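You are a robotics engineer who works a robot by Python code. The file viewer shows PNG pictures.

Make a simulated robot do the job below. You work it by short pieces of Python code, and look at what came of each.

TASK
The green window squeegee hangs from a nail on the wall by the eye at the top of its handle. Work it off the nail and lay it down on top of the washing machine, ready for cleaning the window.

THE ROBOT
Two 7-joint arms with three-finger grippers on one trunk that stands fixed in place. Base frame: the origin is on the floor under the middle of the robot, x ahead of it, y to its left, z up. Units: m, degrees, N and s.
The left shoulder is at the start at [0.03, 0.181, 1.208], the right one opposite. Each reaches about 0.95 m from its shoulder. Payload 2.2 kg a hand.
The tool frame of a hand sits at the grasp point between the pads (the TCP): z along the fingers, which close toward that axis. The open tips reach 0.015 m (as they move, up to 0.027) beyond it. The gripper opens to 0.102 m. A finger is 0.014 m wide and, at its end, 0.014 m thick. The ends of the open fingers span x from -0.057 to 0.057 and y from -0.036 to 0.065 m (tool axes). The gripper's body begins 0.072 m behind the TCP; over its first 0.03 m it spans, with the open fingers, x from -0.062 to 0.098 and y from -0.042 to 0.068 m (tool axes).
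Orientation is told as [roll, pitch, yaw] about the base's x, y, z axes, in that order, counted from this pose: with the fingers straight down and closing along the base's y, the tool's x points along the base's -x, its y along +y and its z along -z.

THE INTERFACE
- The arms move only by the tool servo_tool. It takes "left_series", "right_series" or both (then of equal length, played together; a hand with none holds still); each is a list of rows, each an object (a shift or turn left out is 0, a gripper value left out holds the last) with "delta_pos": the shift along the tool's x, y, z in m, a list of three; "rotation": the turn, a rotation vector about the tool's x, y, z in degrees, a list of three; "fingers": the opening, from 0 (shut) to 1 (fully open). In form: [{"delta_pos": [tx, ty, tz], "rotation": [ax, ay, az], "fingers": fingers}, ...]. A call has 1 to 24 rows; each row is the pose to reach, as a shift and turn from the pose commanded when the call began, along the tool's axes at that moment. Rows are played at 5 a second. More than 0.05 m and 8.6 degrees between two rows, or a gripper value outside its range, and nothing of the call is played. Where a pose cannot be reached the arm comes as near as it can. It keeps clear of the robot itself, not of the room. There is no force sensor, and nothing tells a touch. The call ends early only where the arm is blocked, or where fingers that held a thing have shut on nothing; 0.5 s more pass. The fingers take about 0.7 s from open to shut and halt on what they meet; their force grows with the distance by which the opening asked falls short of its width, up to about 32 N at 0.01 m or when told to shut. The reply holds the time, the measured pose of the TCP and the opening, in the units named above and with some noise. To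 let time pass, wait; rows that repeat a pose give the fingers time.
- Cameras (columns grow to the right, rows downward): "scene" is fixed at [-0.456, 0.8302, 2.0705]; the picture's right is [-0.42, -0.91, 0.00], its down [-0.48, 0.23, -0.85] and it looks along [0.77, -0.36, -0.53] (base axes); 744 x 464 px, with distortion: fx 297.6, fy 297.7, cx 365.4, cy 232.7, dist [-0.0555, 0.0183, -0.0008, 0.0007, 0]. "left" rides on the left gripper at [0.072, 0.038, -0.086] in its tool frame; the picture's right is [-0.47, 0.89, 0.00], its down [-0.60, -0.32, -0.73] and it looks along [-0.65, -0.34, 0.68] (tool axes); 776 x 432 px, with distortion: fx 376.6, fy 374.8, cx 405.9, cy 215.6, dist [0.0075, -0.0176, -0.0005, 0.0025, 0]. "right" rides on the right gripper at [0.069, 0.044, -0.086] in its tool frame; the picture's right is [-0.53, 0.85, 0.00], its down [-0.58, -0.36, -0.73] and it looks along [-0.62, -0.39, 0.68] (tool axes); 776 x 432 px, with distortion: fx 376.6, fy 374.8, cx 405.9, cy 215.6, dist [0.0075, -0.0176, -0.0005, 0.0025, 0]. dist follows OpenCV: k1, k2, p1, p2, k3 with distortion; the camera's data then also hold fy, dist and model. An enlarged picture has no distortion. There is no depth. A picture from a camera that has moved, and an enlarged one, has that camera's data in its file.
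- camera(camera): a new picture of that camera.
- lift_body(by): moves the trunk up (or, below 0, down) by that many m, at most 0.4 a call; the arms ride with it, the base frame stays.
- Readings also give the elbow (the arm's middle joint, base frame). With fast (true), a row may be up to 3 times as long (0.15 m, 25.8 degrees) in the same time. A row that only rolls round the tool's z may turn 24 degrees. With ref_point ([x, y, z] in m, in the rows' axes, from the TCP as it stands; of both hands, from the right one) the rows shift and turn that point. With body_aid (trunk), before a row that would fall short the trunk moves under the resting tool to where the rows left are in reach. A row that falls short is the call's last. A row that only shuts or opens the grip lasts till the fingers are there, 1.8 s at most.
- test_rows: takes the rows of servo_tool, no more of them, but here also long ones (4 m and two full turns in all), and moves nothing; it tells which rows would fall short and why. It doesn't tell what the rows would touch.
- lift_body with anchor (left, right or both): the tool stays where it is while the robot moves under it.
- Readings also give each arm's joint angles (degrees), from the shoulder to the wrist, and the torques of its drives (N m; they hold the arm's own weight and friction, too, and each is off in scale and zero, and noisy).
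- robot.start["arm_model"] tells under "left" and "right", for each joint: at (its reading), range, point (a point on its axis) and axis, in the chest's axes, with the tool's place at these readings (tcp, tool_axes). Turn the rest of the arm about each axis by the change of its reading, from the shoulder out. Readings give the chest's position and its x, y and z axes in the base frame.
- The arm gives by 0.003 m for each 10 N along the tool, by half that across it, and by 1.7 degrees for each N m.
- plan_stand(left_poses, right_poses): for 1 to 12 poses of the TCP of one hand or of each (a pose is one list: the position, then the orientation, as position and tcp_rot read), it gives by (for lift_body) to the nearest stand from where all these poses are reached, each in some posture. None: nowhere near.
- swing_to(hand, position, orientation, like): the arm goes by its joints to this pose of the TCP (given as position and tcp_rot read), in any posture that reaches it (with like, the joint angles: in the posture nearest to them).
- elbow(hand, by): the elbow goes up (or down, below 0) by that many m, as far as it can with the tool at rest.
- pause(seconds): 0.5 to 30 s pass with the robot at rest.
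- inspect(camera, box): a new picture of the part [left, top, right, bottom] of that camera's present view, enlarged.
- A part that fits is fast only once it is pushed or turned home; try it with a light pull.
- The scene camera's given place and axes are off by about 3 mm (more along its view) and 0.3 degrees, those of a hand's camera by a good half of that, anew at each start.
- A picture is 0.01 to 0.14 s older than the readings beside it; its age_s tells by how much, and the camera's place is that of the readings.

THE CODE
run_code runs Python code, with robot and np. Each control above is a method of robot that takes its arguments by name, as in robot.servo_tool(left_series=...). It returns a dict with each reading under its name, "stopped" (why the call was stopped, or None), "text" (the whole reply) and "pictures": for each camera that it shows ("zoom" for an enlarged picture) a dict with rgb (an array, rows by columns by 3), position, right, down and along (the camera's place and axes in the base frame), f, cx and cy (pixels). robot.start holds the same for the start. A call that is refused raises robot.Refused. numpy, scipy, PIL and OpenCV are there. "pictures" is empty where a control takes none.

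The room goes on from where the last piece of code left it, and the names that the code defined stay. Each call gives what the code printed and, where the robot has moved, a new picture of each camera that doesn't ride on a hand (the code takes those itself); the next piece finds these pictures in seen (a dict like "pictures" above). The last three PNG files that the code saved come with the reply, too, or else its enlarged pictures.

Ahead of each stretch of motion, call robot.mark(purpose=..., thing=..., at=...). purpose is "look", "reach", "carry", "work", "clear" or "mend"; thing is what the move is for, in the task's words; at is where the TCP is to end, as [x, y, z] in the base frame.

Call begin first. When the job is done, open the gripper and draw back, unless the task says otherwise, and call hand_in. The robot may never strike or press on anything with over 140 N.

Request:
begin()

```text
The code runs in /workdir/runs/start0.
clock: 0.0
left_position: [0.4317, 0.1806, 1.5114]
left_tcp_rot: [-0.1, 0.1, 0.2]
left_width: 0.1002
left_joint angles: [-24.8, 17.6, -9.9, 64.3, -20.2, 115.2, 17.3]
left_joint torques: [-4.76, -9.54, -8.23, -6.63, -0.01, 0.01, 0.04]
left_elbow: [0.1368, 0.2602, 1.5614]
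right_position: [0.5539, -0.1816, 1.2466]
right_tcp_rot: [0.1, 0.1, 0.0]
right_width: 0.0995
right_joint angles: [-10.1, 16.8, 15.4, 74.7, -20.2, 77.5, 15.3]
right_joint torques: [-6.5, -14.67, -12.26, -7.47, -0.17, 0.1, 0.12]
right_elbow: [0.2127, -0.2567, 1.5151]
trunk travel left (down, up): [-0.292, 0.248]
chest position: [0.003, 0.0005, 1.2058]
chest axes: [[1.0, 0.0, -0.0028], [0.0, 1.0, 0.0], [0.0028, 0.0, 1.0]]
at 0 s; pictures: scene
```

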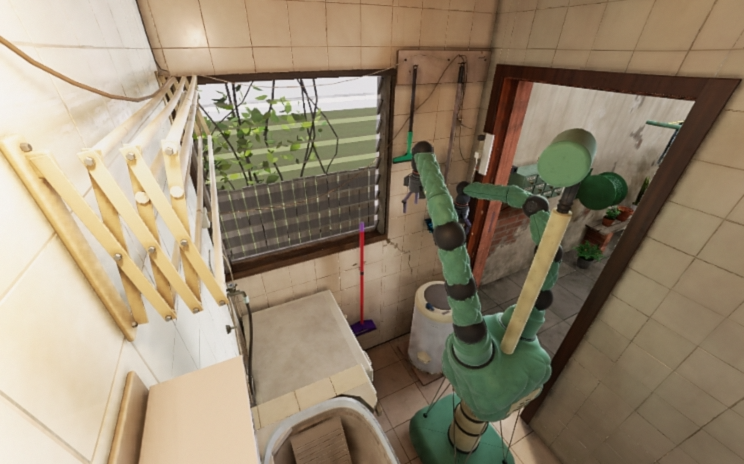

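```python
from PIL import Image
import json
print(robot.start.keys())
print(json.dumps(robot.start["arm_model"], default=lambda o: np.array(o).tolist()))
def save(p,name,scale=1):
    im=Image.fromarray(p['rgb'])
    if scale!=1: im=im.resize((int(im.width*scale),int(im.height*scale)),Image.LANCZOS)
    im.save(name)
r=robot.inspect(camera='scene',box=[370,40,510,180])
z1=r['pictures']['zoom']; save(z1,'z1.png'); print({k:v for k,v in z1.items() if k!='rgb'}, z1['rgb'].shape)
r=robot.camera(camera='left'); L0=r['pictures']['left']; save(L0,'l0.png');print({k:v for k,v in L0.items() if k!='rgb'})
r=robot.camera(camera='right'); R0=r['pictures']['right']; save(R0,'r0.png');print({k:v for k,v in R0.items() if k!='rgb'})
```

```text
dict_keys(['stopped', 'text', 'clock', 'left_position', 'left_tcp_rot', 'left_width', 'left_joint angles', 'left_joint torques', 'left_elbow', 'right_position', 'right_tcp_rot', 'right_width', 'right_joint angles', 'right_joint torques', 'right_elbow', 'trunk travel left (down, up)', 'chest position', 'chest axes', 'pictures', 'arm_model'])
{"left": {"at": [-24.83, 17.6, -9.94, 64.35, -20.16, 115.18, 17.31], "range": [[-129.0, 129.0], [-84.0, 118.0], [-26.0, 95.0], [2.0, 147.0], [-164.0, 164.0], [-115.0, 115.0], [-172.0, 172.0]], "point": [[0.027, 0.1238, -0.1559], [0.0266, 0.1812, 0.0014], [0.0774, 0.2201, 0.1773], [0.1338, 0.2573, 0.356], [0.2184, 0.2446, 0.4358], [0.4209, 0.1813, 0.5367], [0.4213, 0.1813, 0.4667]], "axis": [[-0.0027, 0.3429, 0.9394], [0.4208, 0.8526, -0.31], [0.4208, 0.8526, -0.31], [0.4208, 0.8526, -0.31], [-0.862, 0.2692, -0.4295], [0.2975, 0.9547, 0.0013], [-0.0047, 0.0001, 1.0]], "slides": [false, false, false, false, false, false, false], "tcp": [0.422, 0.1813, 0.3082], "tool_axes": [[-1.0, 0.0, -0.0047], [0.0, 1.0, -0.0001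], [0.0047, -0.0001, -1.0]]}, "right": {"at": [-10.08, 16.83, 15.37, 74.68, -20.24, 77.46, 15.26], "range": [[-129.0, 129.0], [-84.0, 118.0], [-26.0, 95.0], [2.0, 147.0], [-164.0, 164.0], [-115.0, 115.0], [-172.0, 172.0]], "point": [[0.027, -0.1238, -0.1559], [0.0266, -0.1812, 0.0014], [0.0795, -0.2338, 0.1731], [0.209, -0.2594, 0.3112], [0.324, -0.2417, 0.3226], [0.5456, -0.1813, 0.2726], [0.5459, -0.1813, 0.2026]], "axis": [[0.0027, 0.3429, -0.9394], [-0.1761, 0.9249, 0.3371], [-0.1761, 0.9249, 0.3371], [-0.1761, 0.9249, 0.3371], [0.9428, 0.257, -0.2126], [-0.2632, 0.9647, -0.001], [0.0047, 0.0002, -1.0]], "slides": [false, false, false, false, false, false, false], "tcp": [0.5466, -0.1812, 0.0441], "tool_axes": [[-1.0, -0.0001, -0.0047], [-0.0001, 1.0, 0.0002], [0.0047, 0.0002, -1.0]]}}
{'position': array([-0.456 ,  0.8302,  2.0705]), 'right': array([-0.4243, -0.9055,  0.    ]), 'down': array([-0.4824,  0.226 , -0.8463]), 'along': array([ 0.7663, -0.3591, -0.5327]), 'f': 946.0, 'cx': 128.4, 'cy': 629.4, 'age_s': 0.035} (462, 744, 3)
{'position': array([0.3577, 0.2192, 1.5979]), 'right': array([0.4647, 0.8854, 0.    ]), 'down': array([ 0.606 , -0.318 ,  0.7291]), 'along': array([ 0.6457, -0.3388, -0.6844]), 'f': 376.6, 'cx': 405.9, 'cy': 215.6, 'fy': 374.8, 'dist': array([ 0.0075, -0.0176, -0.0005,  0.0025,  0.    ]), 'model': 'radial', 'age_s': 0.047}
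{'position': array([ 0.4849, -0.1367,  1.3325]), 'right': array([0.5335, 0.8457, 0.0009]), 'down': array([ 0.5769, -0.3647,  0.7308]), 'along': array([ 0.6184, -0.3895, -0.6826]), 'f': 376.6, 'cx': 405.9, 'cy': 215.6, 'fy': 374.8, 'dist': array([ 0.0075, -0.0176, -0.0005,  0.0025,  0.    ]), 'model': 'radial', 'age_s': 0.031}
at 0 s; pictures: z1.png, l0.png, r0.png
```

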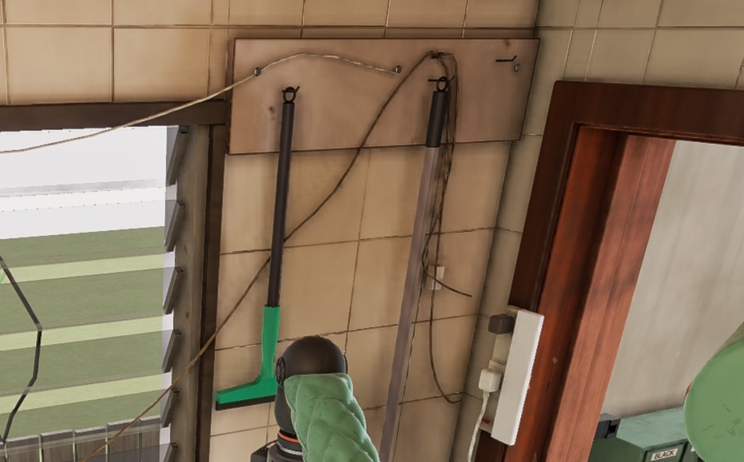

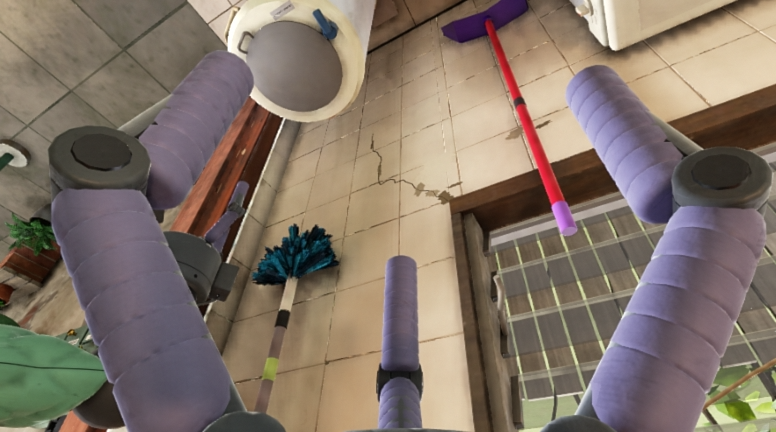

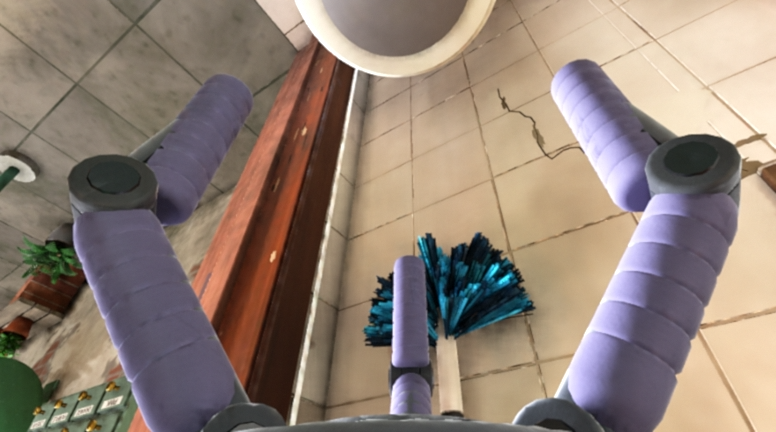

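```python
import cv2
from scipy.spatial.transform import Rotation as Rot
S0=robot.start['pictures']['scene']
print({k:v for k,v in S0.items() if k!='rgb'})
def ray(p,uv):
    fx=p['f']; fy=p.get('fy',fx) or fx
    K=np.array([[fx,0,p['cx']],[0,fy,p['cy']],[0,0,1.]])
    d=p.get('dist',None)
    if d is None: d=np.zeros(5)
    xy=cv2.undistortPointsIter(np.array([[uv]],float),K,np.array(d,float),None,None,(cv2.TERM_CRITERIA_COUNT|cv2.TERM_CRITERIA_EPS,100,1e-9))[0,0]
    v=np.array(p['right'])*xy[0]+np.array(p['down'])*xy[1]+np.array(p['along'])
    return np.array(p['position'],float), v/np.linalg.norm(v)
def proj(p,X):
    fx=p['f']; fy=p.get('fy',fx) or fx
    K=np.array([[fx,0,p['cx']],[0,fy,p['cy']],[0,0,1.]])
    d=p.get('dist',None)
    if d is None: d=np.zeros(5)
    R=np.array([p['right'],p['down'],p['along']])
    Xc=(np.atleast_2d(X)-p['position'])@R.T
    uv,_=cv2.projectPoints(Xc.astype(float),np.zeros(3),np.zeros(3),K,np.array(d,float))
    return uv[:,0,:] if np.ndim(X)>1 else uv[0,0]
def tri(*obs):
    A=np.zeros((3,3));b=np.zeros(3);rs=[]
    for p,uv in obs:
        o,v=ray(p,uv); M=np.eye(3)-np.outer(v,v);A+=M;b+=M@o;rs.append((o,M))
    X=np.linalg.solve(A,b)
    return X,[float(np.linalg.norm(M@(X-o))) for o,M in rs]
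def onplane(p,uv,axis,val):
    o,v=ray(p,uv); return o+v*(val-o[axis])/v[axis]
np.set_printoptions(precision=4,suppress=True)
z2=robot.inspect(camera='scene',box=[395,52,445,84])['pictures']['zoom']; save(z2,'z2.png')
z3=robot.inspect(camera='scene',box=[220,260,470,430])['pictures']['zoom']; save(z3,'z3.png',1.5)
z4=robot.inspect(camera='scene',box=[330,130,510,290])['pictures']['zoom']; save(z4,'z4.png',1.5)
for z in (z2,z3,z4): print(z['f'],z['cx'],z['cy'],z['rgb'].shape)
```

```text
{'position': array([-0.456 ,  0.8302,  2.0705]), 'right': array([-0.4243, -0.9055,  0.    ]), 'down': array([-0.4824,  0.226 , -0.8463]), 'along': array([ 0.7663, -0.3591, -0.5327]), 'f': 297.6, 'cx': 365.4, 'cy': 232.7, 'fy': 297.7, 'dist': array([-0.0555,  0.0183, -0.0008,  0.0007,  0.    ]), 'model': 'radial', 'age_s': 0.035}
4070.9 -387.8 2520.0 (462, 744, 3)
777.7 428.2 -71.4 (462, 744, 3)
845.8 213.7 296.5 (462, 744, 3)
at 0 s; pictures: z2.png, z3.png, z4.png
```

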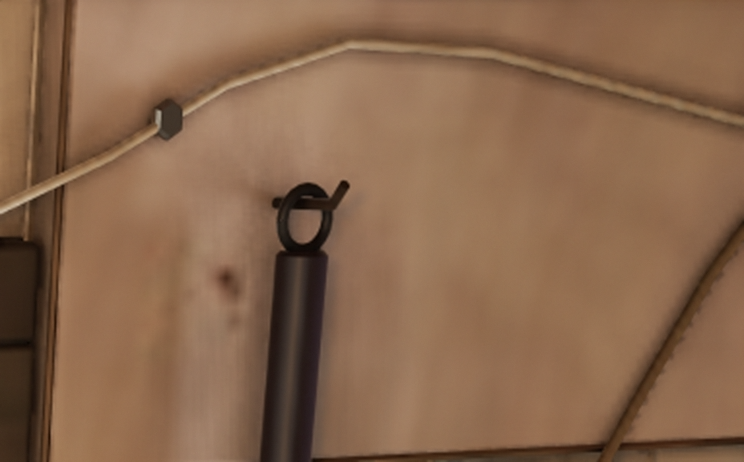

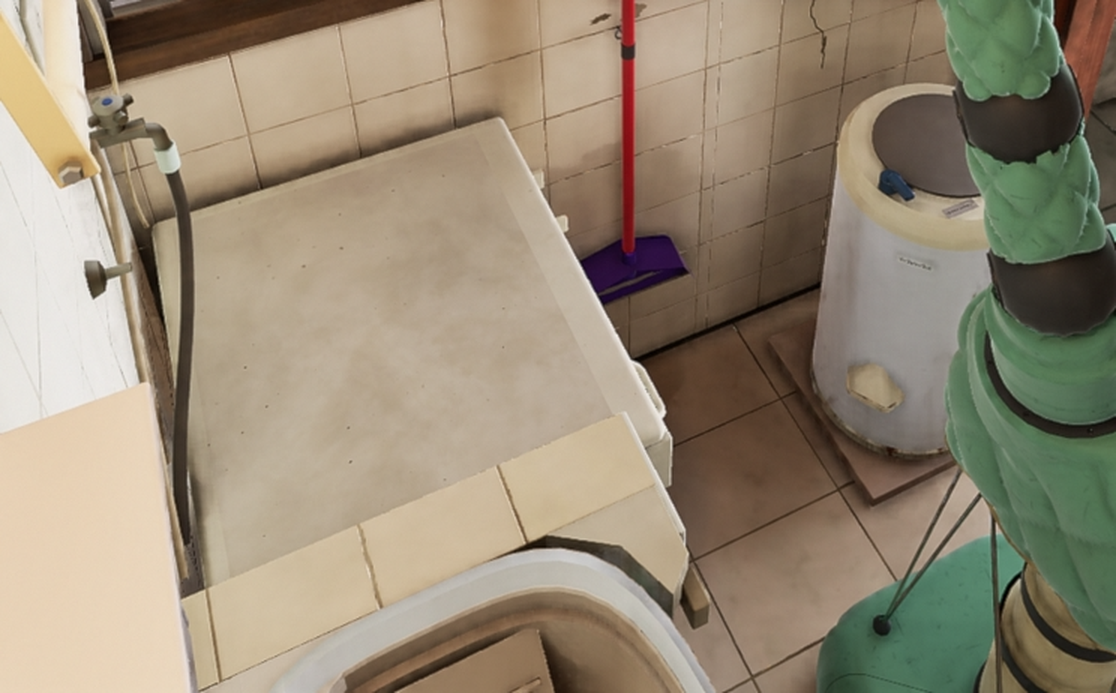

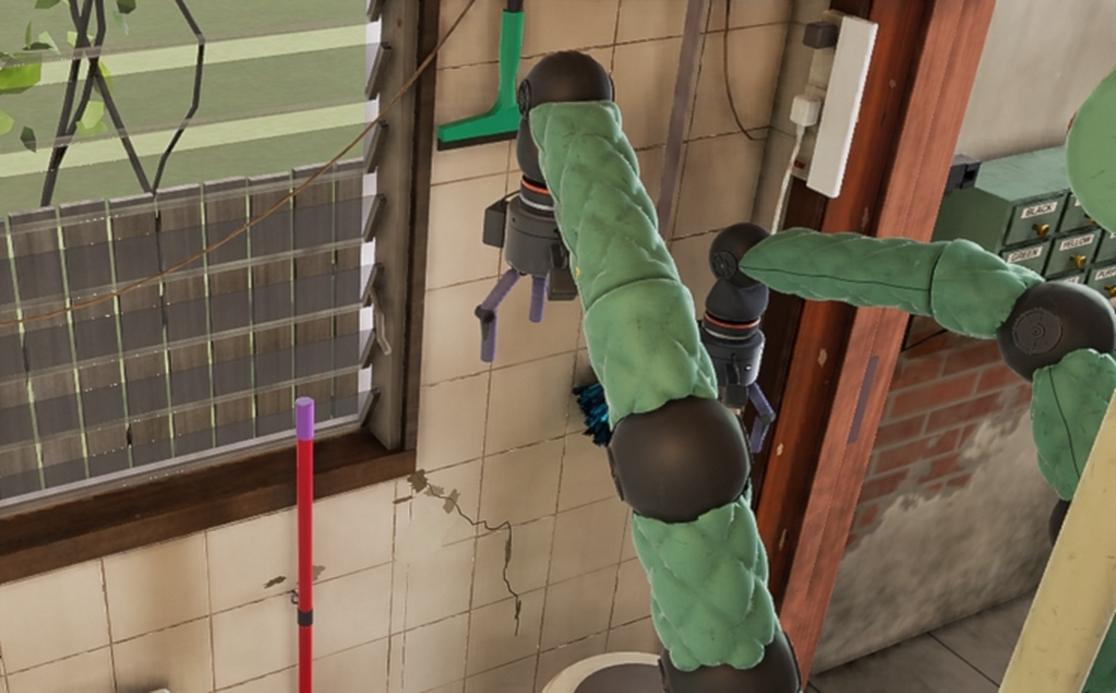

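```python
zl1=robot.inspect(camera='left',box=[340,90,600,250])['pictures']['zoom']; save(zl1,'zl1.png',1.5)
zl2=robot.inspect(camera='left',box=[540,0,776,130])['pictures']['zoom']; save(zl2,'zl2.png',1.5)
z5=robot.inspect(camera='scene',box=[345,215,435,280])['pictures']['zoom']; save(z5,'z5.png',1.5)
print(tri((z4,(517/1.5,634/1.5)),(L0,(372,135)),(R0,(499,89))))
print(tri((z4,(305/1.5,400/1.5)),(L0,(568,231))))
print(tri((z4,(414/1.5,473/1.5)),(L0,(450,203))))
```

```text
(array([ 0.8974, -0.1777,  0.6456]), [0.005188065880503803, 0.0031320660182120466, 0.0026738940439139866])
(array([0.856 , 0.2359, 1.2285]), [0.004534931263852284, 0.0045349312638519775])
(array([0.8959, 0.043 , 1.039 ]), [0.002019054483337526, 0.0020190544833375806])
at 0 s; pictures: zl1.png, zl2.png, z5.png
```

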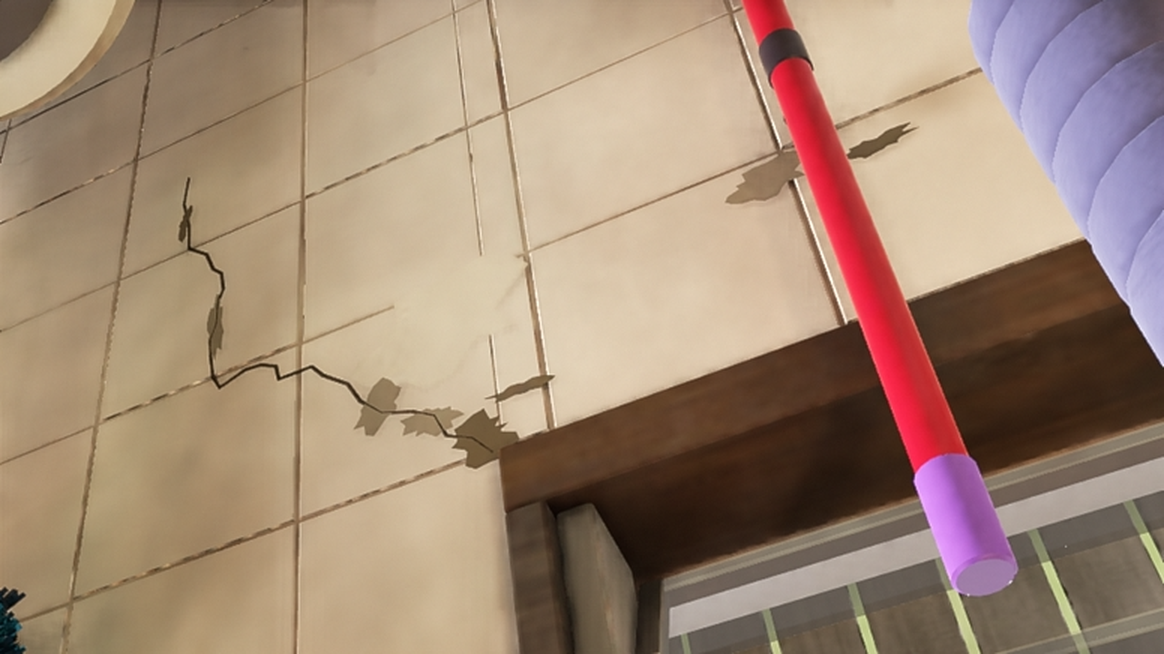

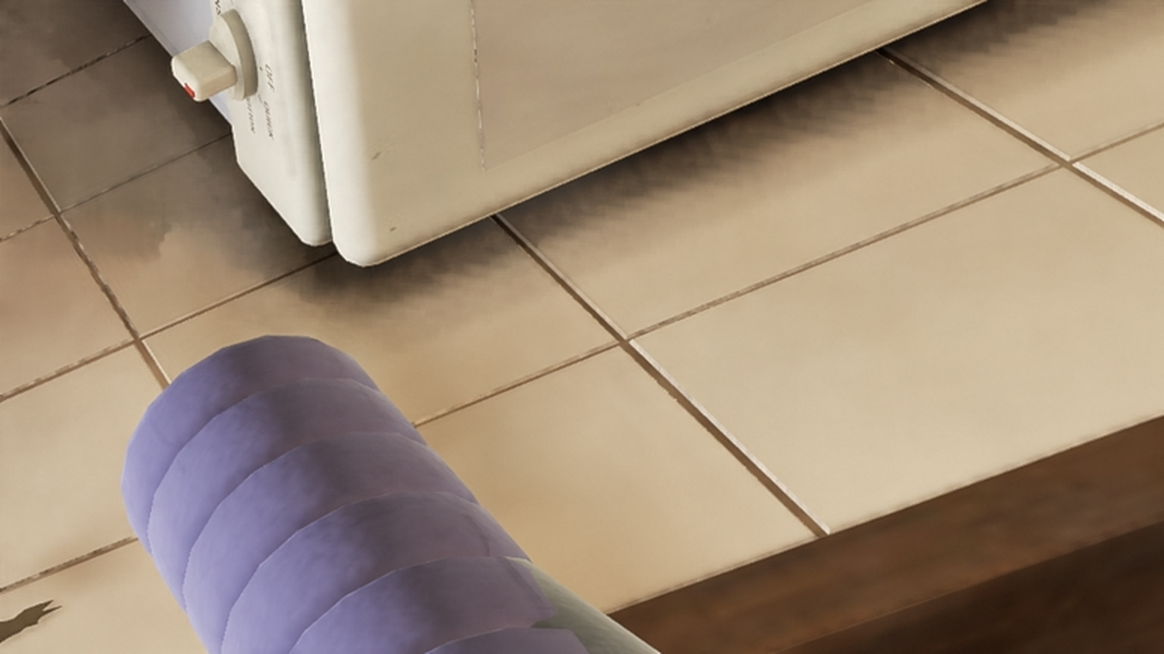

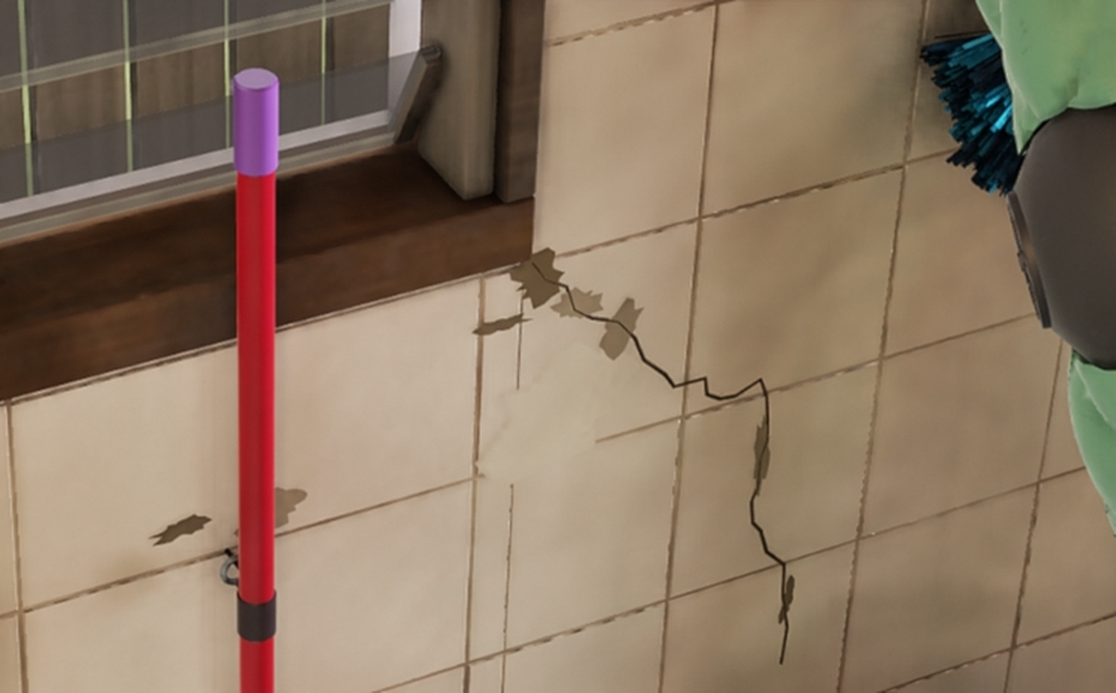

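```python
def s(u,v,k=1.5): return ((u+0.5)/k-0.5,(v+0.5)/k-0.5)
for a,b in [((781,663),(189,178)),((762,379),(219,387)),((674,386),(312,367)),((153,544),(916,128)),((474,331),(554,376)),((256,78),(984,576)),((699,218),(297,520))]:
    print(tri((z5,s(*a)),(zl1,s(*b))))
print('washer corner',tri((z3,s(500,118)),(zl2,s(365,264))))
print('washer inset corner',tri((z3,s(474,137)),(zl2,s(484,169))))
for x in (0.84,0.86,0.88,0.9):
    print(x,'eye',onplane(z2,(305,218),0,x),'handle top',onplane(z2,(301,256),0,x),'green top',onplane(z1,(272,307),0,x),'blade left',onplane(z1,(216,408),0,x), 'neck',onplane(z1,(267,375),0,x))
for uv in [(500,118),(153,225),(665,440),(205,590),(625,413),(655,480),(183,598)]:
    print(uv,onplane(z3,s(*uv),2,0.85))
```

```text
(array([ 0.882 , -0.1618,  0.6645]), [0.003154139550993511, 0.0031541395509932517])
(array([ 0.8772, -0.1205,  0.915 ]), [0.0030743376446129276, 0.003074337644612806])
(array([ 0.8836, -0.0602,  0.9232]), [0.0036154325178382064, 0.003615432517838002])
(array([0.8961, 0.287 , 0.9069]), [0.0021816975282738, 0.002181697528273671])
(array([0.8879, 0.0803, 1.0018]), [0.004003977775028147, 0.0040039777750282635])
(array([0.8548, 0.237 , 1.2293]), [0.004111330618445406, 0.004111330618445389])
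(array([ 0.8778, -0.0651,  1.0485]), [0.003980277634296772, 0.003980277634296507])
washer corner (array([0.8681, 0.4542, 0.7966]), [0.0027828875953606245, 0.002782887595360449])
washer inset corner (array([0.8498, 0.5037, 0.7932]), [0.0019257740142553563, 0.001925774014255504])
0.84 eye [ 0.84   -0.029   1.9979] handle top [ 0.84   -0.0286  1.987 ] green top [ 0.84   -0.0279  1.7051] blade left [0.84   0.0651 1.5542] neck [ 0.84   -0.0286  1.5963]
0.86 eye [ 0.86   -0.0423  1.9968] handle top [ 0.86   -0.0419  1.9857] green top [ 0.86   -0.0411  1.6994] blade left [0.86   0.0533 1.5462] neck [ 0.86   -0.0418  1.589 ]
0.88 eye [ 0.88   -0.0555  1.9957] handle top [ 0.88   -0.0551  1.9844] green top [ 0.88   -0.0544  1.6938] blade left [0.88   0.0415 1.5382] neck [ 0.88   -0.0551  1.5817]
0.9 eye [ 0.9    -0.0688  1.9946] handle top [ 0.9    -0.0684  1.9831] green top [ 0.9    -0.0676  1.6881] blade left [0.9    0.0297 1.5302] neck [ 0.9    -0.0683  1.5743]
(500, 118) [0.816  0.4708 0.85  ]
(153, 225) [0.8177 0.9646 0.85  ]
(665, 440) [0.2426 0.4749 0.85  ]
(205, 590) [0.2931 0.966  0.85  ]
(625, 413) [0.2921 0.5019 0.85  ]
(655, 480) [0.205  0.5054 0.85  ]
(183, 598) [0.2945 0.987  0.85  ]
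at 0 s; pictures: none, as the robot has not moved
```

```python
z6=robot.inspect(camera='scene',box=[375,115,450,170])['pictures']['zoom']; save(z6,'z6.png',1.5)
z7=robot.inspect(camera='scene',box=[190,90,420,290])['pictures']['zoom']; save(z7,'z7.png',1.5)
zl3=robot.inspect(camera='left',box=[620,330,776,432])['pictures']['zoom']; save(zl3,'zl3.png',1.0)
for gz in (1.66,1.73):
    print(gz,robot.plan_stand(left_poses=[[0.84,-0.04,gz,0,-90,0],[0.84,-0.04,gz+0.02,0,-90,0],[0.70,-0.04,gz+0.02,0,-90,0]])['text'])
for pl in ([0.52,0.65,0.825,0,0,45],[0.5,0.62,0.825,0,0,0],[0.5,0.68,0.825,0,0,90],[0.48,0.64,0.825,0,0,45]):
    print(pl,robot.plan_stand(left_poses=[pl])['text'])
    print('  both',robot.plan_stand(left_poses=[pl,[0.84,-0.04,1.68,0,-90,0]])['text'])
```

```text
1.66 by: 0.2
1.73 by: None
[0.52, 0.65, 0.825, 0, 0, 45] by: -0.1
  both by: None
[0.5, 0.62, 0.825, 0, 0, 0] by: -0.1
  both by: None
[0.5, 0.68, 0.825, 0, 0, 90] by: -0.1
  both by: None
[0.48, 0.64, 0.825, 0, 0, 45] by: -0.1
  both by: None
at 0 s; pictures: scene, z6.png, z7.png, zl3.png
```

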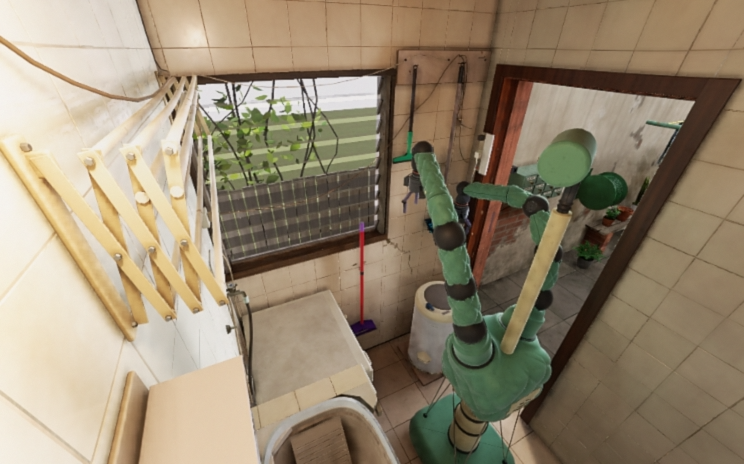

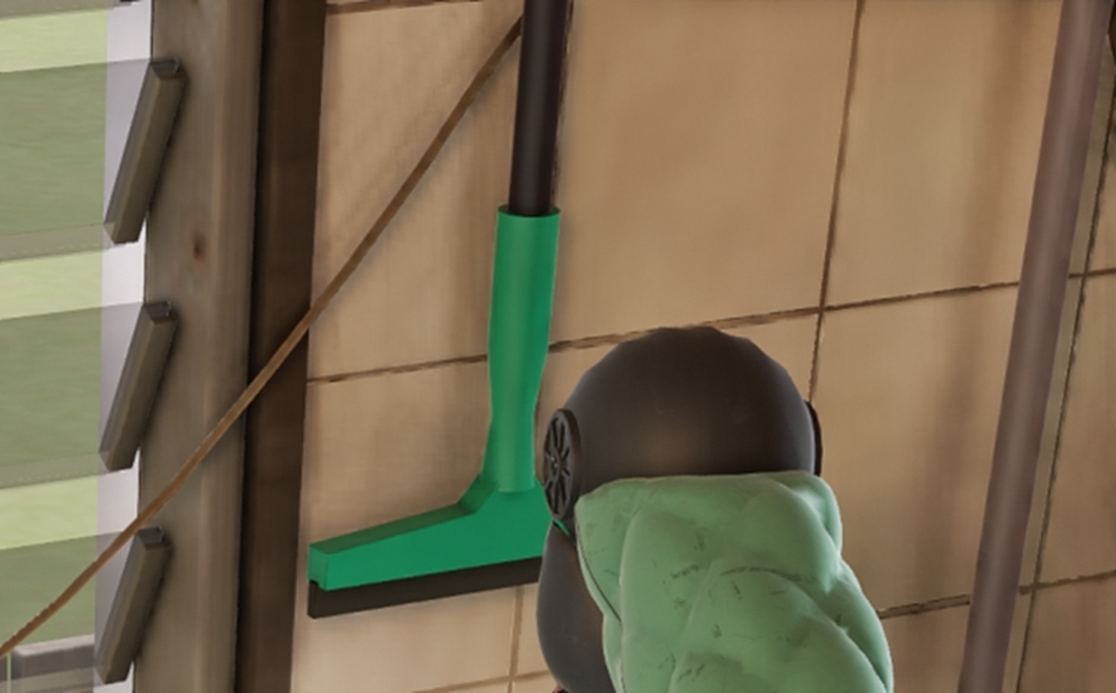

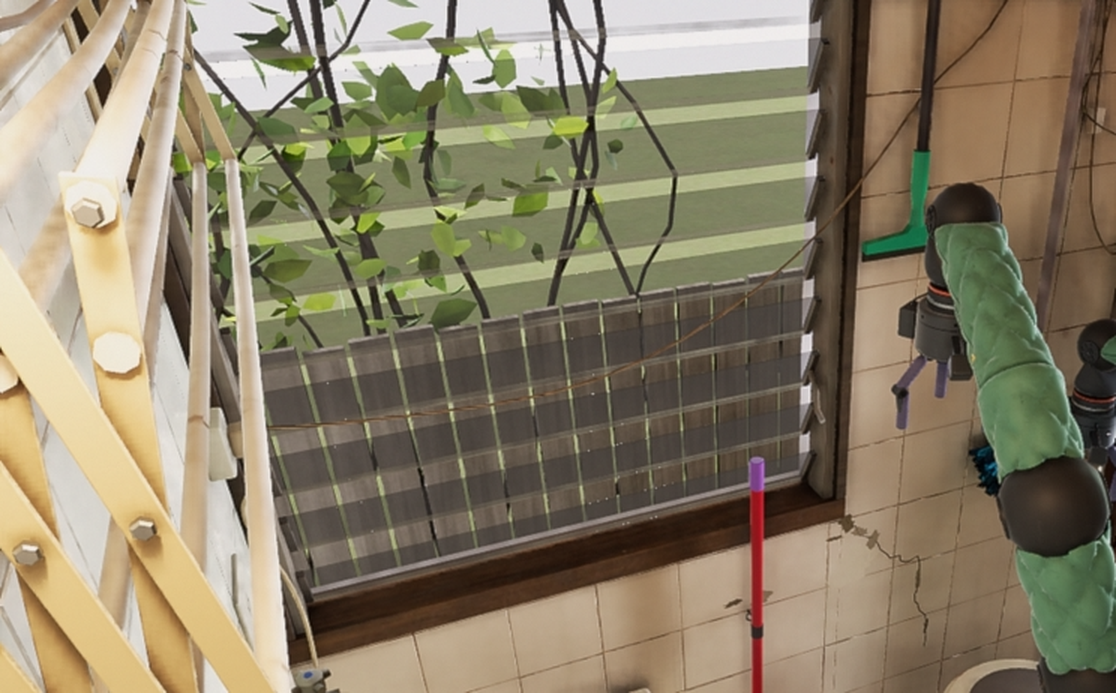

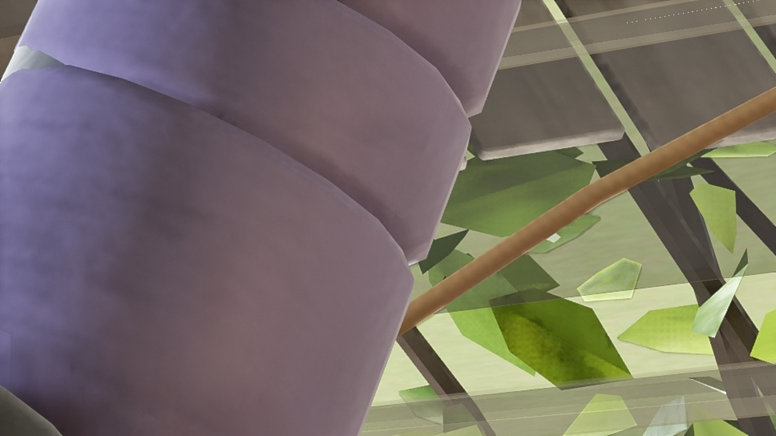

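```python
from scipy.optimize import least_squares
# cord
curve=[(270,428),(330,425),(420,414),(520,399),(600,378),(650,358),(720,316),(790,258),(850,195)]
for uv in [(402,320),(600,192),(775,100)]:
    best=None
    for i in range(len(curve)-1):
        for t in np.linspace(0,1,30):
            q=np.array(curve[i])*(1-t)+np.array(curve[i+1])*t
            X,e=tri((z7,s(*q)),(zl3,uv))
            if best is None or e[0]<best[1]: best=(X,e[0])
    print(best)
AM=robot.start['arm_model']
def fk(q,hand='left',chest=None):
    m=AM[hand]; T=np.eye(4); pts=[]
    for i in range(7):
        a=np.array(m['axis'][i]);a=a/np.linalg.norm(a);p=np.array(m['point'][i])
        pts.append((T@np.r_[p,1])[:3])
        R=Rot.from_rotvec(a*np.radians(q[i]-m['at'][i])).as_matrix()
        Ti=np.eye(4);Ti[:3,:3]=R;Ti[:3,3]=p-R@p
        T=T@Ti
    tcp=(T@np.r_[m['tcp'],1])[:3]; R=T[:3,:3]@np.array(m['tool_axes']).T
    c=np.array(chest if chest is not None else robot.start['chest position'])
    return tcp+c,R,np.array(pts)+c
R00=np.diag([-1.,1,-1])
def rpy2R(rpy): return Rot.from_euler('xyz',rpy,degrees=True).as_matrix()@R00
def R2rpy(R): return Rot.from_matrix(R@R00.T).as_euler('xyz',degrees=True)
def ik(p,R,q0,chest,hand='left'):
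    rg=np.array(AM[hand]['range'])
    q0=np.clip(q0,rg[:,0]+.1,rg[:,1]-.1)
    def f(q):
        t,Rq,_=fk(q,hand,chest)
        return np.r_[(t-p)*100,Rot.from_matrix(Rq@R.T).as_rotvec()*30,(q-q0)*0.0005]
    r=least_squares(f,q0,bounds=(rg[:,0],rg[:,1]))
    return r.x,np.linalg.norm(r.fun[:3])/100,np.degrees(np.linalg.norm(r.fun[3:6])/30)
q0=np.array(robot.start['left_joint angles'])
print(fk(q0)); print(rpy2R([0,-90,0]))
for by in (0.15,0.2,0.23):
  for pit in (-90,-100):
    for gz in (1.67,1.69,1.75):
        c=np.array(robot.start['chest position'])+[0,0,by]
        q,e,er=ik(np.array([0.84,-0.04,gz]),rpy2R([0,pit,0]),np.array([-30,40,20,30,0,0,0.]),c)
        print(by,pit,gz,q.round(0),round(e,4),round(er,2))
```

```text
(array([0.8918, 0.2989, 1.4733]), 0.0007129667722404482)
(array([0.8985, 0.3567, 1.4468]), 0.0005526991413007451)
(array([0.8894, 0.3997, 1.4343]), 0.00021509950147495155)
(array([0.4251, 0.1821, 1.514 ]), array([[-1.    , -0.0007,  0.0045],
       [-0.0007,  1.    ,  0.0005],
       [-0.0045,  0.0005, -1.    ]]), array([[0.03  , 0.1243, 1.0499],
       [0.0296, 0.1817, 1.2072],
       [0.0804, 0.2206, 1.3831],
       [0.1369, 0.2578, 1.5618],
       [0.2216, 0.2451, 1.6416],
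       [0.4241, 0.182 , 1.7425],
       [0.4245, 0.182 , 1.6725]]))
[[-0.  0.  1.]
 [ 0.  1.  0.]
 [-1.  0. -0.]]
0.15 -90 1.67 [-28.  46.  33.   2. -74.  30.  52.] 0.0 0.0
0.15 -90 1.69 [-29.  51.  26.   2. -69.  31.  46.] 0.0 0.0
0.15 -90 1.75 [-30.  67. -12.  18. -64.  34.  39.] 0.0086 0.75
0.15 -100 1.67 [-27.  47.   9.  45.  51. -31. -72.] 0.0 0.0
0.15 -100 1.69 [-28.  49.   5.  43.  56. -29. -77.] 0.0 0.0
0.15 -100 1.75 [ -29.   59.   -7.   31.   82.  -26. -106.] 0.0 0.0
0.2 -90 1.67 [-27.  40.  46.   2. -85.  27.  65.] 0.0 0.0
0.2 -90 1.69 [-28.  42.  41.   2. -81.  28.  60.] 0.0 0.0
0.2 -90 1.75 [-29.  53.  21.   2. -67.  32.  43.] 0.0 0.0
0.2 -100 1.67 [-26.  43.  17.  46.  42. -34. -61.] 0.0 0.0
0.2 -100 1.69 [-26.  44.  14.  46.  45. -33. -65.] 0.0 0.0
0.2 -100 1.75 [-28.  50.   3.  42.  59. -29. -80.] 0.0 0.0
0.23 -90 1.67 [-26.  45.  10.  52.  59. -31. -75.] 0.0 0.0
0.23 -90 1.69 [-27.  46.   7.  51.  64. -30. -80.] 0.0 0.0
0.23 -90 1.75 [-28.  46.  33.   2. -74.  30.  52.] 0.0 0.0
0.23 -100 1.67 [-25.  42.  22.  47.  38. -36. -56.] 0.0 0.0
0.23 -100 1.69 [-26.  43.  19.  47.  41. -35. -59.] 0.0 0.0
0.23 -100 1.75 [-27.  47.   9.  45.  51. -31. -72.] 0.0 0.0
at 0 s; pictures: none, as the robot has not moved
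```

```python
from scipy.spatial.transform import Slerp
state={'r':robot.start}
def pose(r=None):
    r=r or state['r']; return np.array(r['left_position'],float), rpy2R(r['left_tcp_rot'])
def rows_for(poses,base=None):
    p0,R0=base or pose(); out=[]
    for p,R,f in poses:
        d={'delta_pos':[float(x) for x in R0.T@(p-p0)],'rotation':[float(x) for x in Rot.from_matrix(R0.T@R).as_rotvec(degrees=True)]}
        if f is not None: d['fingers']=float(f)
        out.append(d)
    return out
def ease(n,a=0.25):
    t=np.linspace(0,1,2001); v=np.minimum(1,np.minimum(t,1-t)/a); c=np.cumsum(v); c/=c[-1]
    return np.interp(np.arange(1,n+1)/n,t,c)
def line(p1,R1,n,f=None,base=None):
    p0,R0=base or pose(); sl=Slerp([0,1],Rot.from_matrix([R0,R1]))
    return [(p0+(p1-p0)*u,sl(min(u,1)).as_matrix(),None if f is None else f[0]+(f[1]-f[0])*u) for u in ease(n)]
def go(rows,**k):
    r=robot.servo_tool(left_series=rows,**k); state['r']=r; print(r['text']); return r
for uv in [(528,212),(519,360),(512,420),(507,490)]: print(onplane(z6,s(*uv),0,0.852))
PRE=np.array([0.735,-0.04,1.675]); RG=rpy2R([0,-90,0])
robot.mark(purpose='reach',thing='green window squeegee',at=[0.835,-0.04,1.675])
r=robot.lift_body(by=0.2); state['r']=r; print(r['text'])
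rows=rows_for(line(PRE,RG,17))
t=robot.test_rows(left_series=rows); print(t['text'], t.keys())
```

```text
[ 0.852  -0.0354  1.7034]
[ 0.852  -0.0367  1.6429]
[ 0.852  -0.0356  1.6179]
[ 0.852  -0.0358  1.5879]
clock: 3.0
left_position: [0.4319, 0.1812, 1.7106]
left_tcp_rot: [-0.1, 0.1, 0.2]
left_width: 0.1002
left_joint angles: [-24.8, 17.8, -10.5, 64.6, -20.1, 115.2, 17.3]
left_joint torques: [-5.21, -9.27, -8.58, -6.86, -0.03, 0.12, 0.05]
left_elbow: [0.1397, 0.2552, 1.7649]
right_position: [0.5549, -0.1808, 1.445]
right_tcp_rot: [0.1, 0.1, 0.0]
right_width: 0.0995
right_joint angles: [-10.1, 16.6, 15.9, 74.3, -20.2, 77.6, 15.2]
right_joint torques: [-6.67, -14.63, -12.77, -7.51, -0.11, 0.2, 0.02]
right_elbow: [0.2116, -0.2574, 1.7162]
trunk travel left (down, up): [-0.492, 0.048]
chest position: [0.0042, -0.0009, 1.406]
chest axes: [[1.0, 0.0, -0.003], [0.0, 1.0, 0.0], [0.003, 0.0, 1.0]]
every row is in reach dict_keys(['stopped', 'text', 'every row is in reach', 'pictures'])
at 3 s; pictures: scene
```

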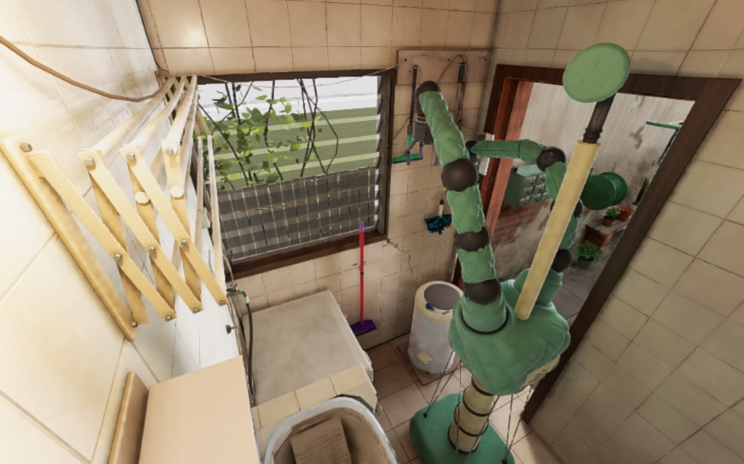

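```python
L1=robot.camera(camera='left')['pictures']['left']; save(L1,'l1.png')
r=go(rows)
L2=robot.camera(camera='left')['pictures']['left']; save(L2,'l2.png',1.5)
```

```text
clock: 7.5
left_position: [0.7302, -0.0412, 1.6768]
left_tcp_rot: [27.4, -89.8, -27.5]
left_width: 0.1002
left_joint angles: [-32.8, 22.5, 19.2, 72.6, -122.5, 39.9, 109.6]
left_joint torques: [-6.97, -16.51, -14.98, -9.2, -0.96, 0.54, -0.03]
left_elbow: [0.2176, 0.166, 1.718]
right_position: [0.5537, -0.1824, 1.4458]
right_tcp_rot: [0.1, 0.1, 0.0]
right_width: 0.0995
right_joint angles: [-10.1, 16.5, 15.9, 74.4, -20.2, 77.6, 15.2]
right_joint torques: [-6.55, -14.45, -12.48, -7.4, -0.22, 0.09, 0.11]
right_elbow: [0.2137, -0.2581, 1.713]
left joints allow a turn about the tool's z of: [280.0, -100.0]
trunk travel left (down, up): [-0.492, 0.048]
chest position: [0.0038, -0.0008, 1.4057]
chest axes: [[1.0, 0.0, -0.0031], [0.0, 1.0, 0.0006], [0.0031, -0.0006, 1.0]]
at 7 s; pictures: scene, l1.png, l2.png
```

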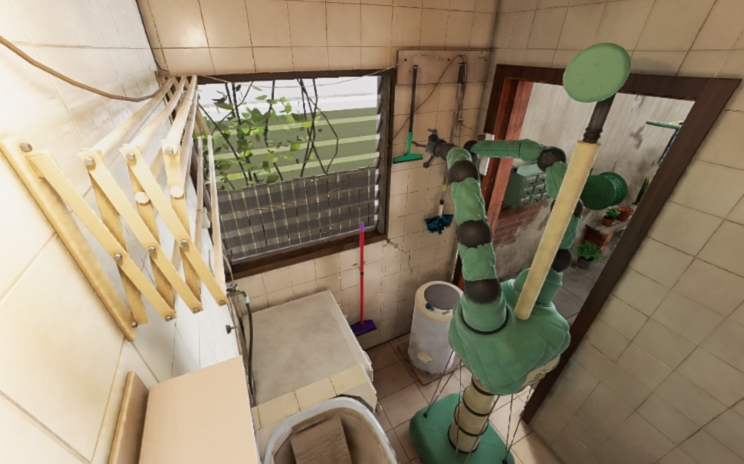

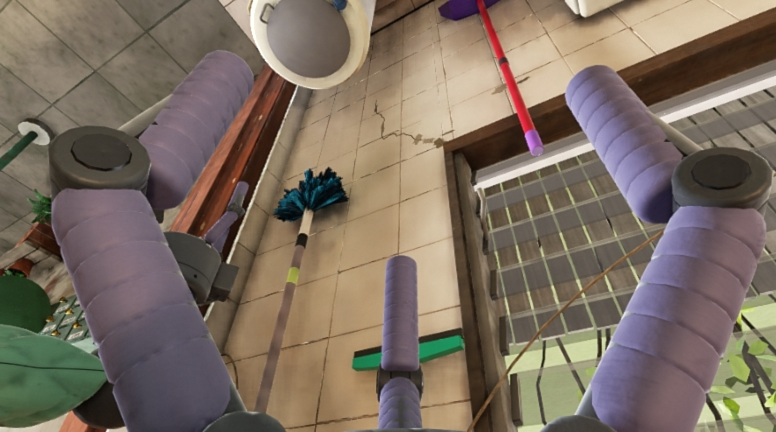

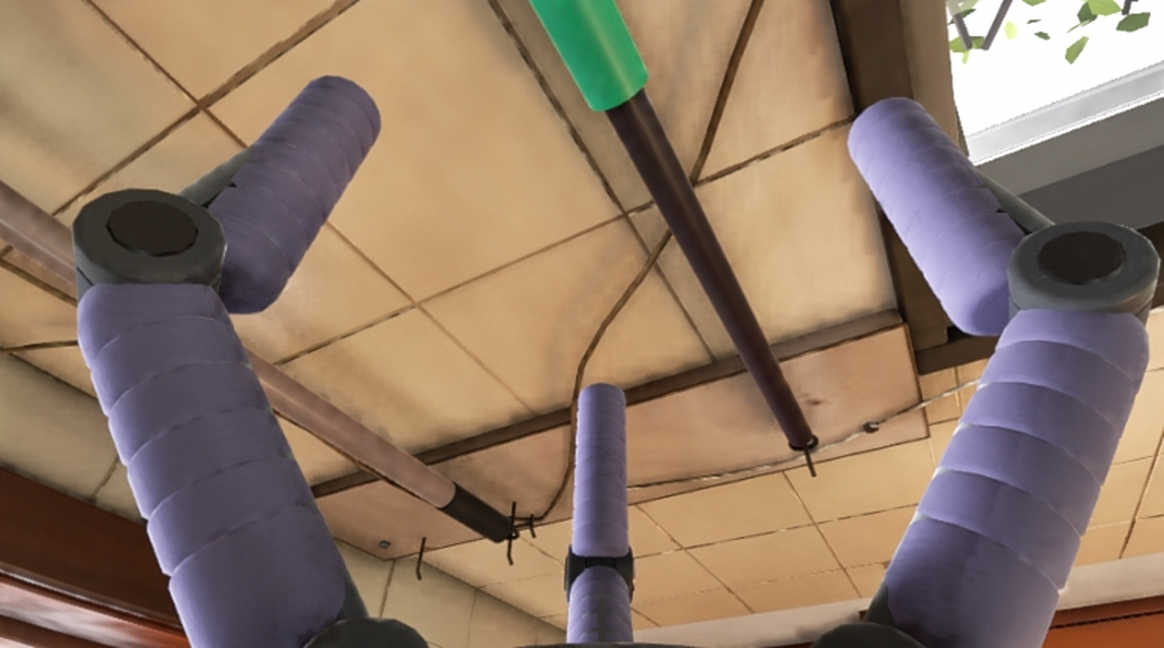

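```python
za=robot.inspect(camera='left',box=[490,272,586,326])['pictures']['zoom']; save(za,'za.png',1.5)
zb=robot.inspect(camera='left',box=[320,0,520,112])['pictures']['zoom']; save(zb,'zb.png',1.5)
zc=robot.inspect(camera='scene',box=[403,60,429,76])['pictures']['zoom']; save(zc,'zc.png',1.5)
for z in (za,zb,zc): print({k:v for k,v in z.items() if k!='rgb'})
```

```text
{'position': array([ 0.6427, -0.0034,  1.6057]), 'right': array([0.003 , 0.8839, 0.4677]), 'down': array([-0.7295, -0.3179,  0.6056]), 'along': array([ 0.684 , -0.343 ,  0.6438]), 'f': 3026.2, 'cx': -669.6, 'cy': -454.6, 'age_s': 0.021}
{'position': array([ 0.6427, -0.0034,  1.6057]), 'right': array([0.003 , 0.8839, 0.4677]), 'down': array([-0.7295, -0.3179,  0.6056]), 'along': array([ 0.684 , -0.343 ,  0.6438]), 'f': 1455.4, 'cx': 335.2, 'cy': 837.1, 'age_s': 0.021}
{'position': array([-0.456 ,  0.8302,  2.0705]), 'right': array([-0.4243, -0.9055,  0.    ]), 'down': array([-0.4824,  0.226 , -0.8463]), 'along': array([ 0.7663, -0.3591, -0.5327]), 'f': 4477.9, 'cx': -401.6, 'cy': 2747.6, 'age_s': 0.043}
at 7 s; pictures: za.png, zb.png, zc.png
```

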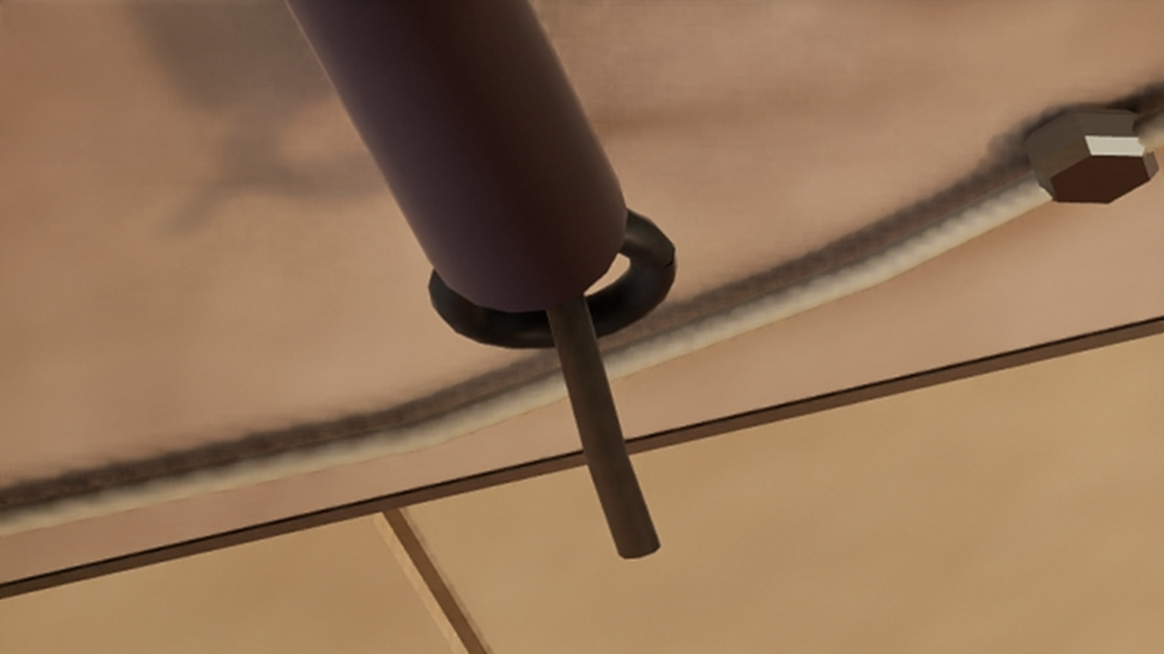

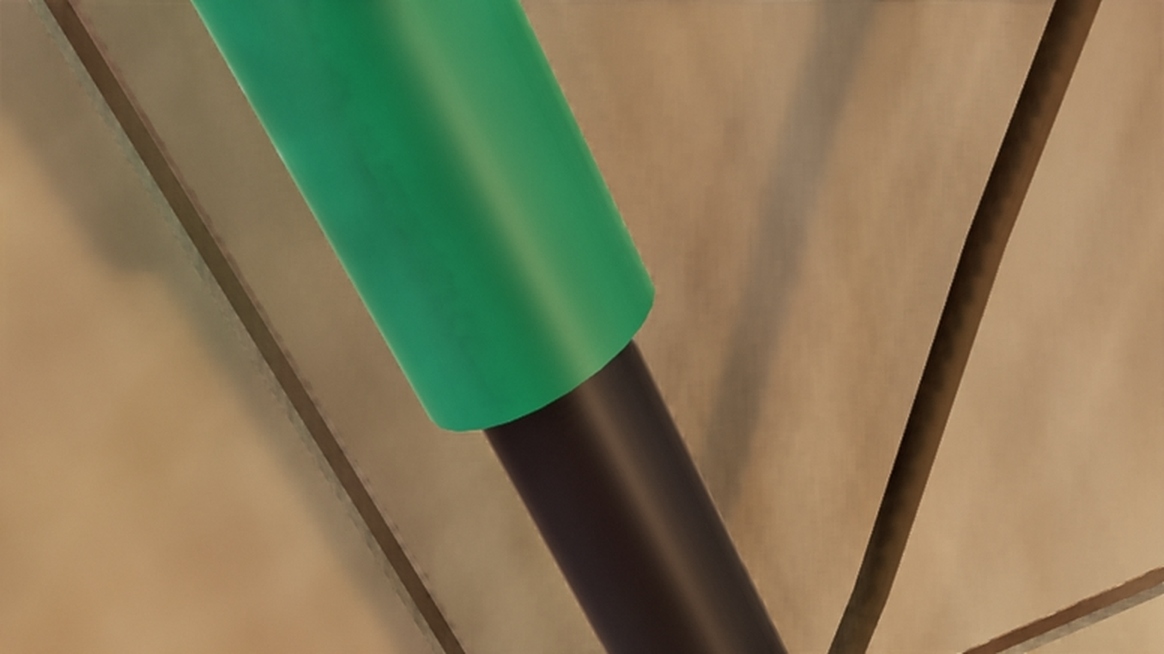

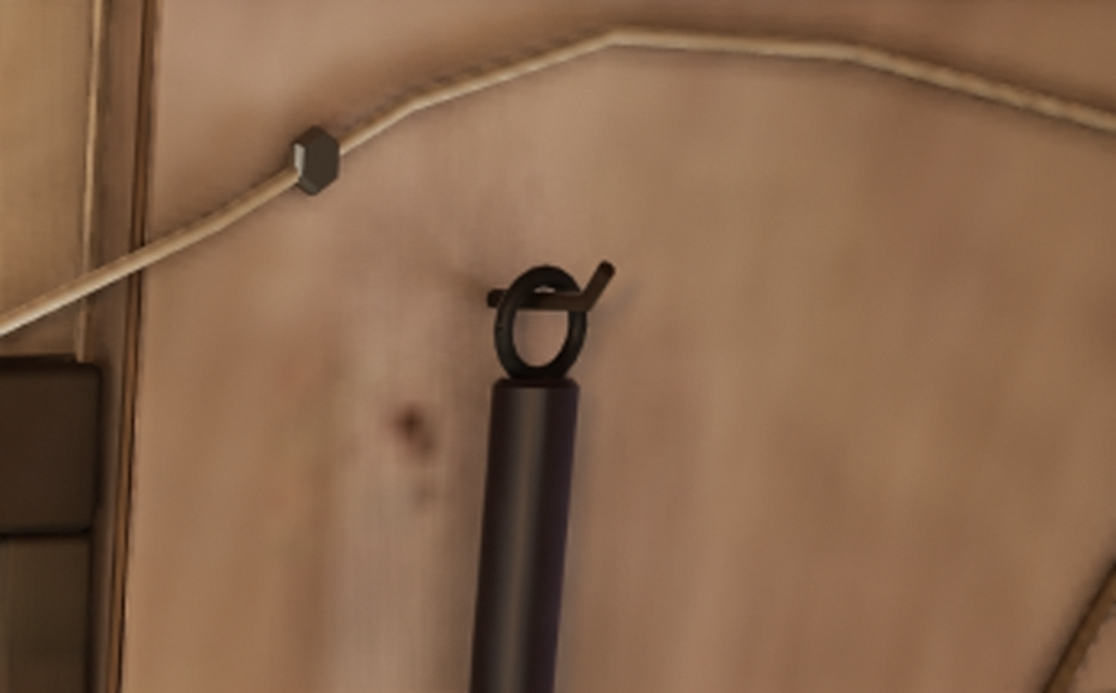

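```python
print('tip',tri((za,s(639,548)),(zc,s(607,265))))
print('bolt',tri((za,s(1101,178)),(zc,s(321,160))))
print('ring',tri((za,s(553,272)),(zc,s(541,323))))
print('socket top',tri((zb,s(544,356)),(z6,s(528,211))))
print('blade left',tri((L1,(464,349)),(z6,s(327,555))))
def cyl(p,a,b):
    o,va=ray(p,a);_,vb=ray(p,b)
    aa=np.arctan2(va[1],va[0]);ab=np.arctan2(vb[1],vb[0])
    return o,(aa+ab)/2,abs(aa-ab)/2
for nm,p,a,b in [('sock scene',z6,(497,240),(558,240)),('sock scene',z6,(490,330),(551,330)),('handle scene',zc,(488,450),(574,450)),('handle scene',z6,(516,120),(561,120))]:
    o,m,h=cyl(p,s(*a),s(*b)); D=(0.85-o[0])/np.cos(m); print(nm,np.degrees(m),2*D*np.sin(h))
for nm,p,a,b in [('sock hand',zb,(192,0),(521,0)),('sock hand',zb,(430,412),(652,280)),('handle hand',zb,(485,431),(634,341)),('handle hand',zb,(608,653),(787,653)),('handle hand',za,(287,0),(530,0)),('handle hand',za,(428,258),(622,190))]:
    o,m,h=cyl(p,s(*a),s(*b)); D=(0.85-o[0])/np.cos(m); print(nm,np.degrees(m),2*D*np.sin(h),o[1]+D*np.sin(m))
# wall points
print('tile x',tri((L2,s(203,105)),(z6,s(821,311))))
print('board corner',tri((L2,s(906,324)),(z1,(230,154))))
print('board corner top',tri((L2,s(928,438)),(z1,(235,39))))
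print('screw right',tri((L2,s(384,545)),(z1,(517,68))))
```

```text
tip (array([ 0.844 , -0.0475,  2.0078]), [0.0010607625376566304, 0.0010607625376565792])
bolt (array([ 0.8787, -0.    ,  2.0256]), [0.0006208438530622189, 0.0006208438530623139])
ring (array([ 0.8664, -0.0475,  1.9967]), [0.0008166313430102267, 0.0008166313430101646])
socket top (array([ 0.8708, -0.0483,  1.6987]), [0.0004545133372436177, 0.0004545133372436515])
blade left (array([0.8493, 0.0533, 1.573 ]), [0.0002470836074165695, 0.00024708360741640547])
sock scene -33.52006150789908 0.02483858986540477
sock scene -33.52148384129819 0.02515921149569972
handle scene -33.542873366394375 0.01725764054557464
handle scene -33.54286077924215 0.018020505210674692
sock hand -11.210333695901483 0.02451897397771522 -0.044485360561464966
sock hand -11.207876753020322 0.024227663762892093 -0.04447612207632327
handle hand -11.243554767910531 0.016560944718263918 -0.044610292361254036
handle hand -11.250944255408198 0.0166334753215923 -0.04463808532221584
handle hand -11.348442461096536 0.016711439658360416 -0.04500492450688147
handle hand -11.393952813809873 0.016850216408158668 -0.04517624389129363
tile x (array([ 0.9138, -0.2414,  1.6251]), [0.002322728708142024, 0.002322728708142036])
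board corner (array([0.8846, 0.038 , 1.9206]), [0.0009990234276082322, 0.0009990234276079225])
board corner top (array([0.8835, 0.0375, 2.065 ]), [0.0013873744320922056, 0.0013873744320920024])
screw right (array([ 0.881 , -0.4917,  2.0225]), [0.0037826141944077786, 0.0037826141944076867])
at 7 s; pictures: none, as the robot has not moved
```

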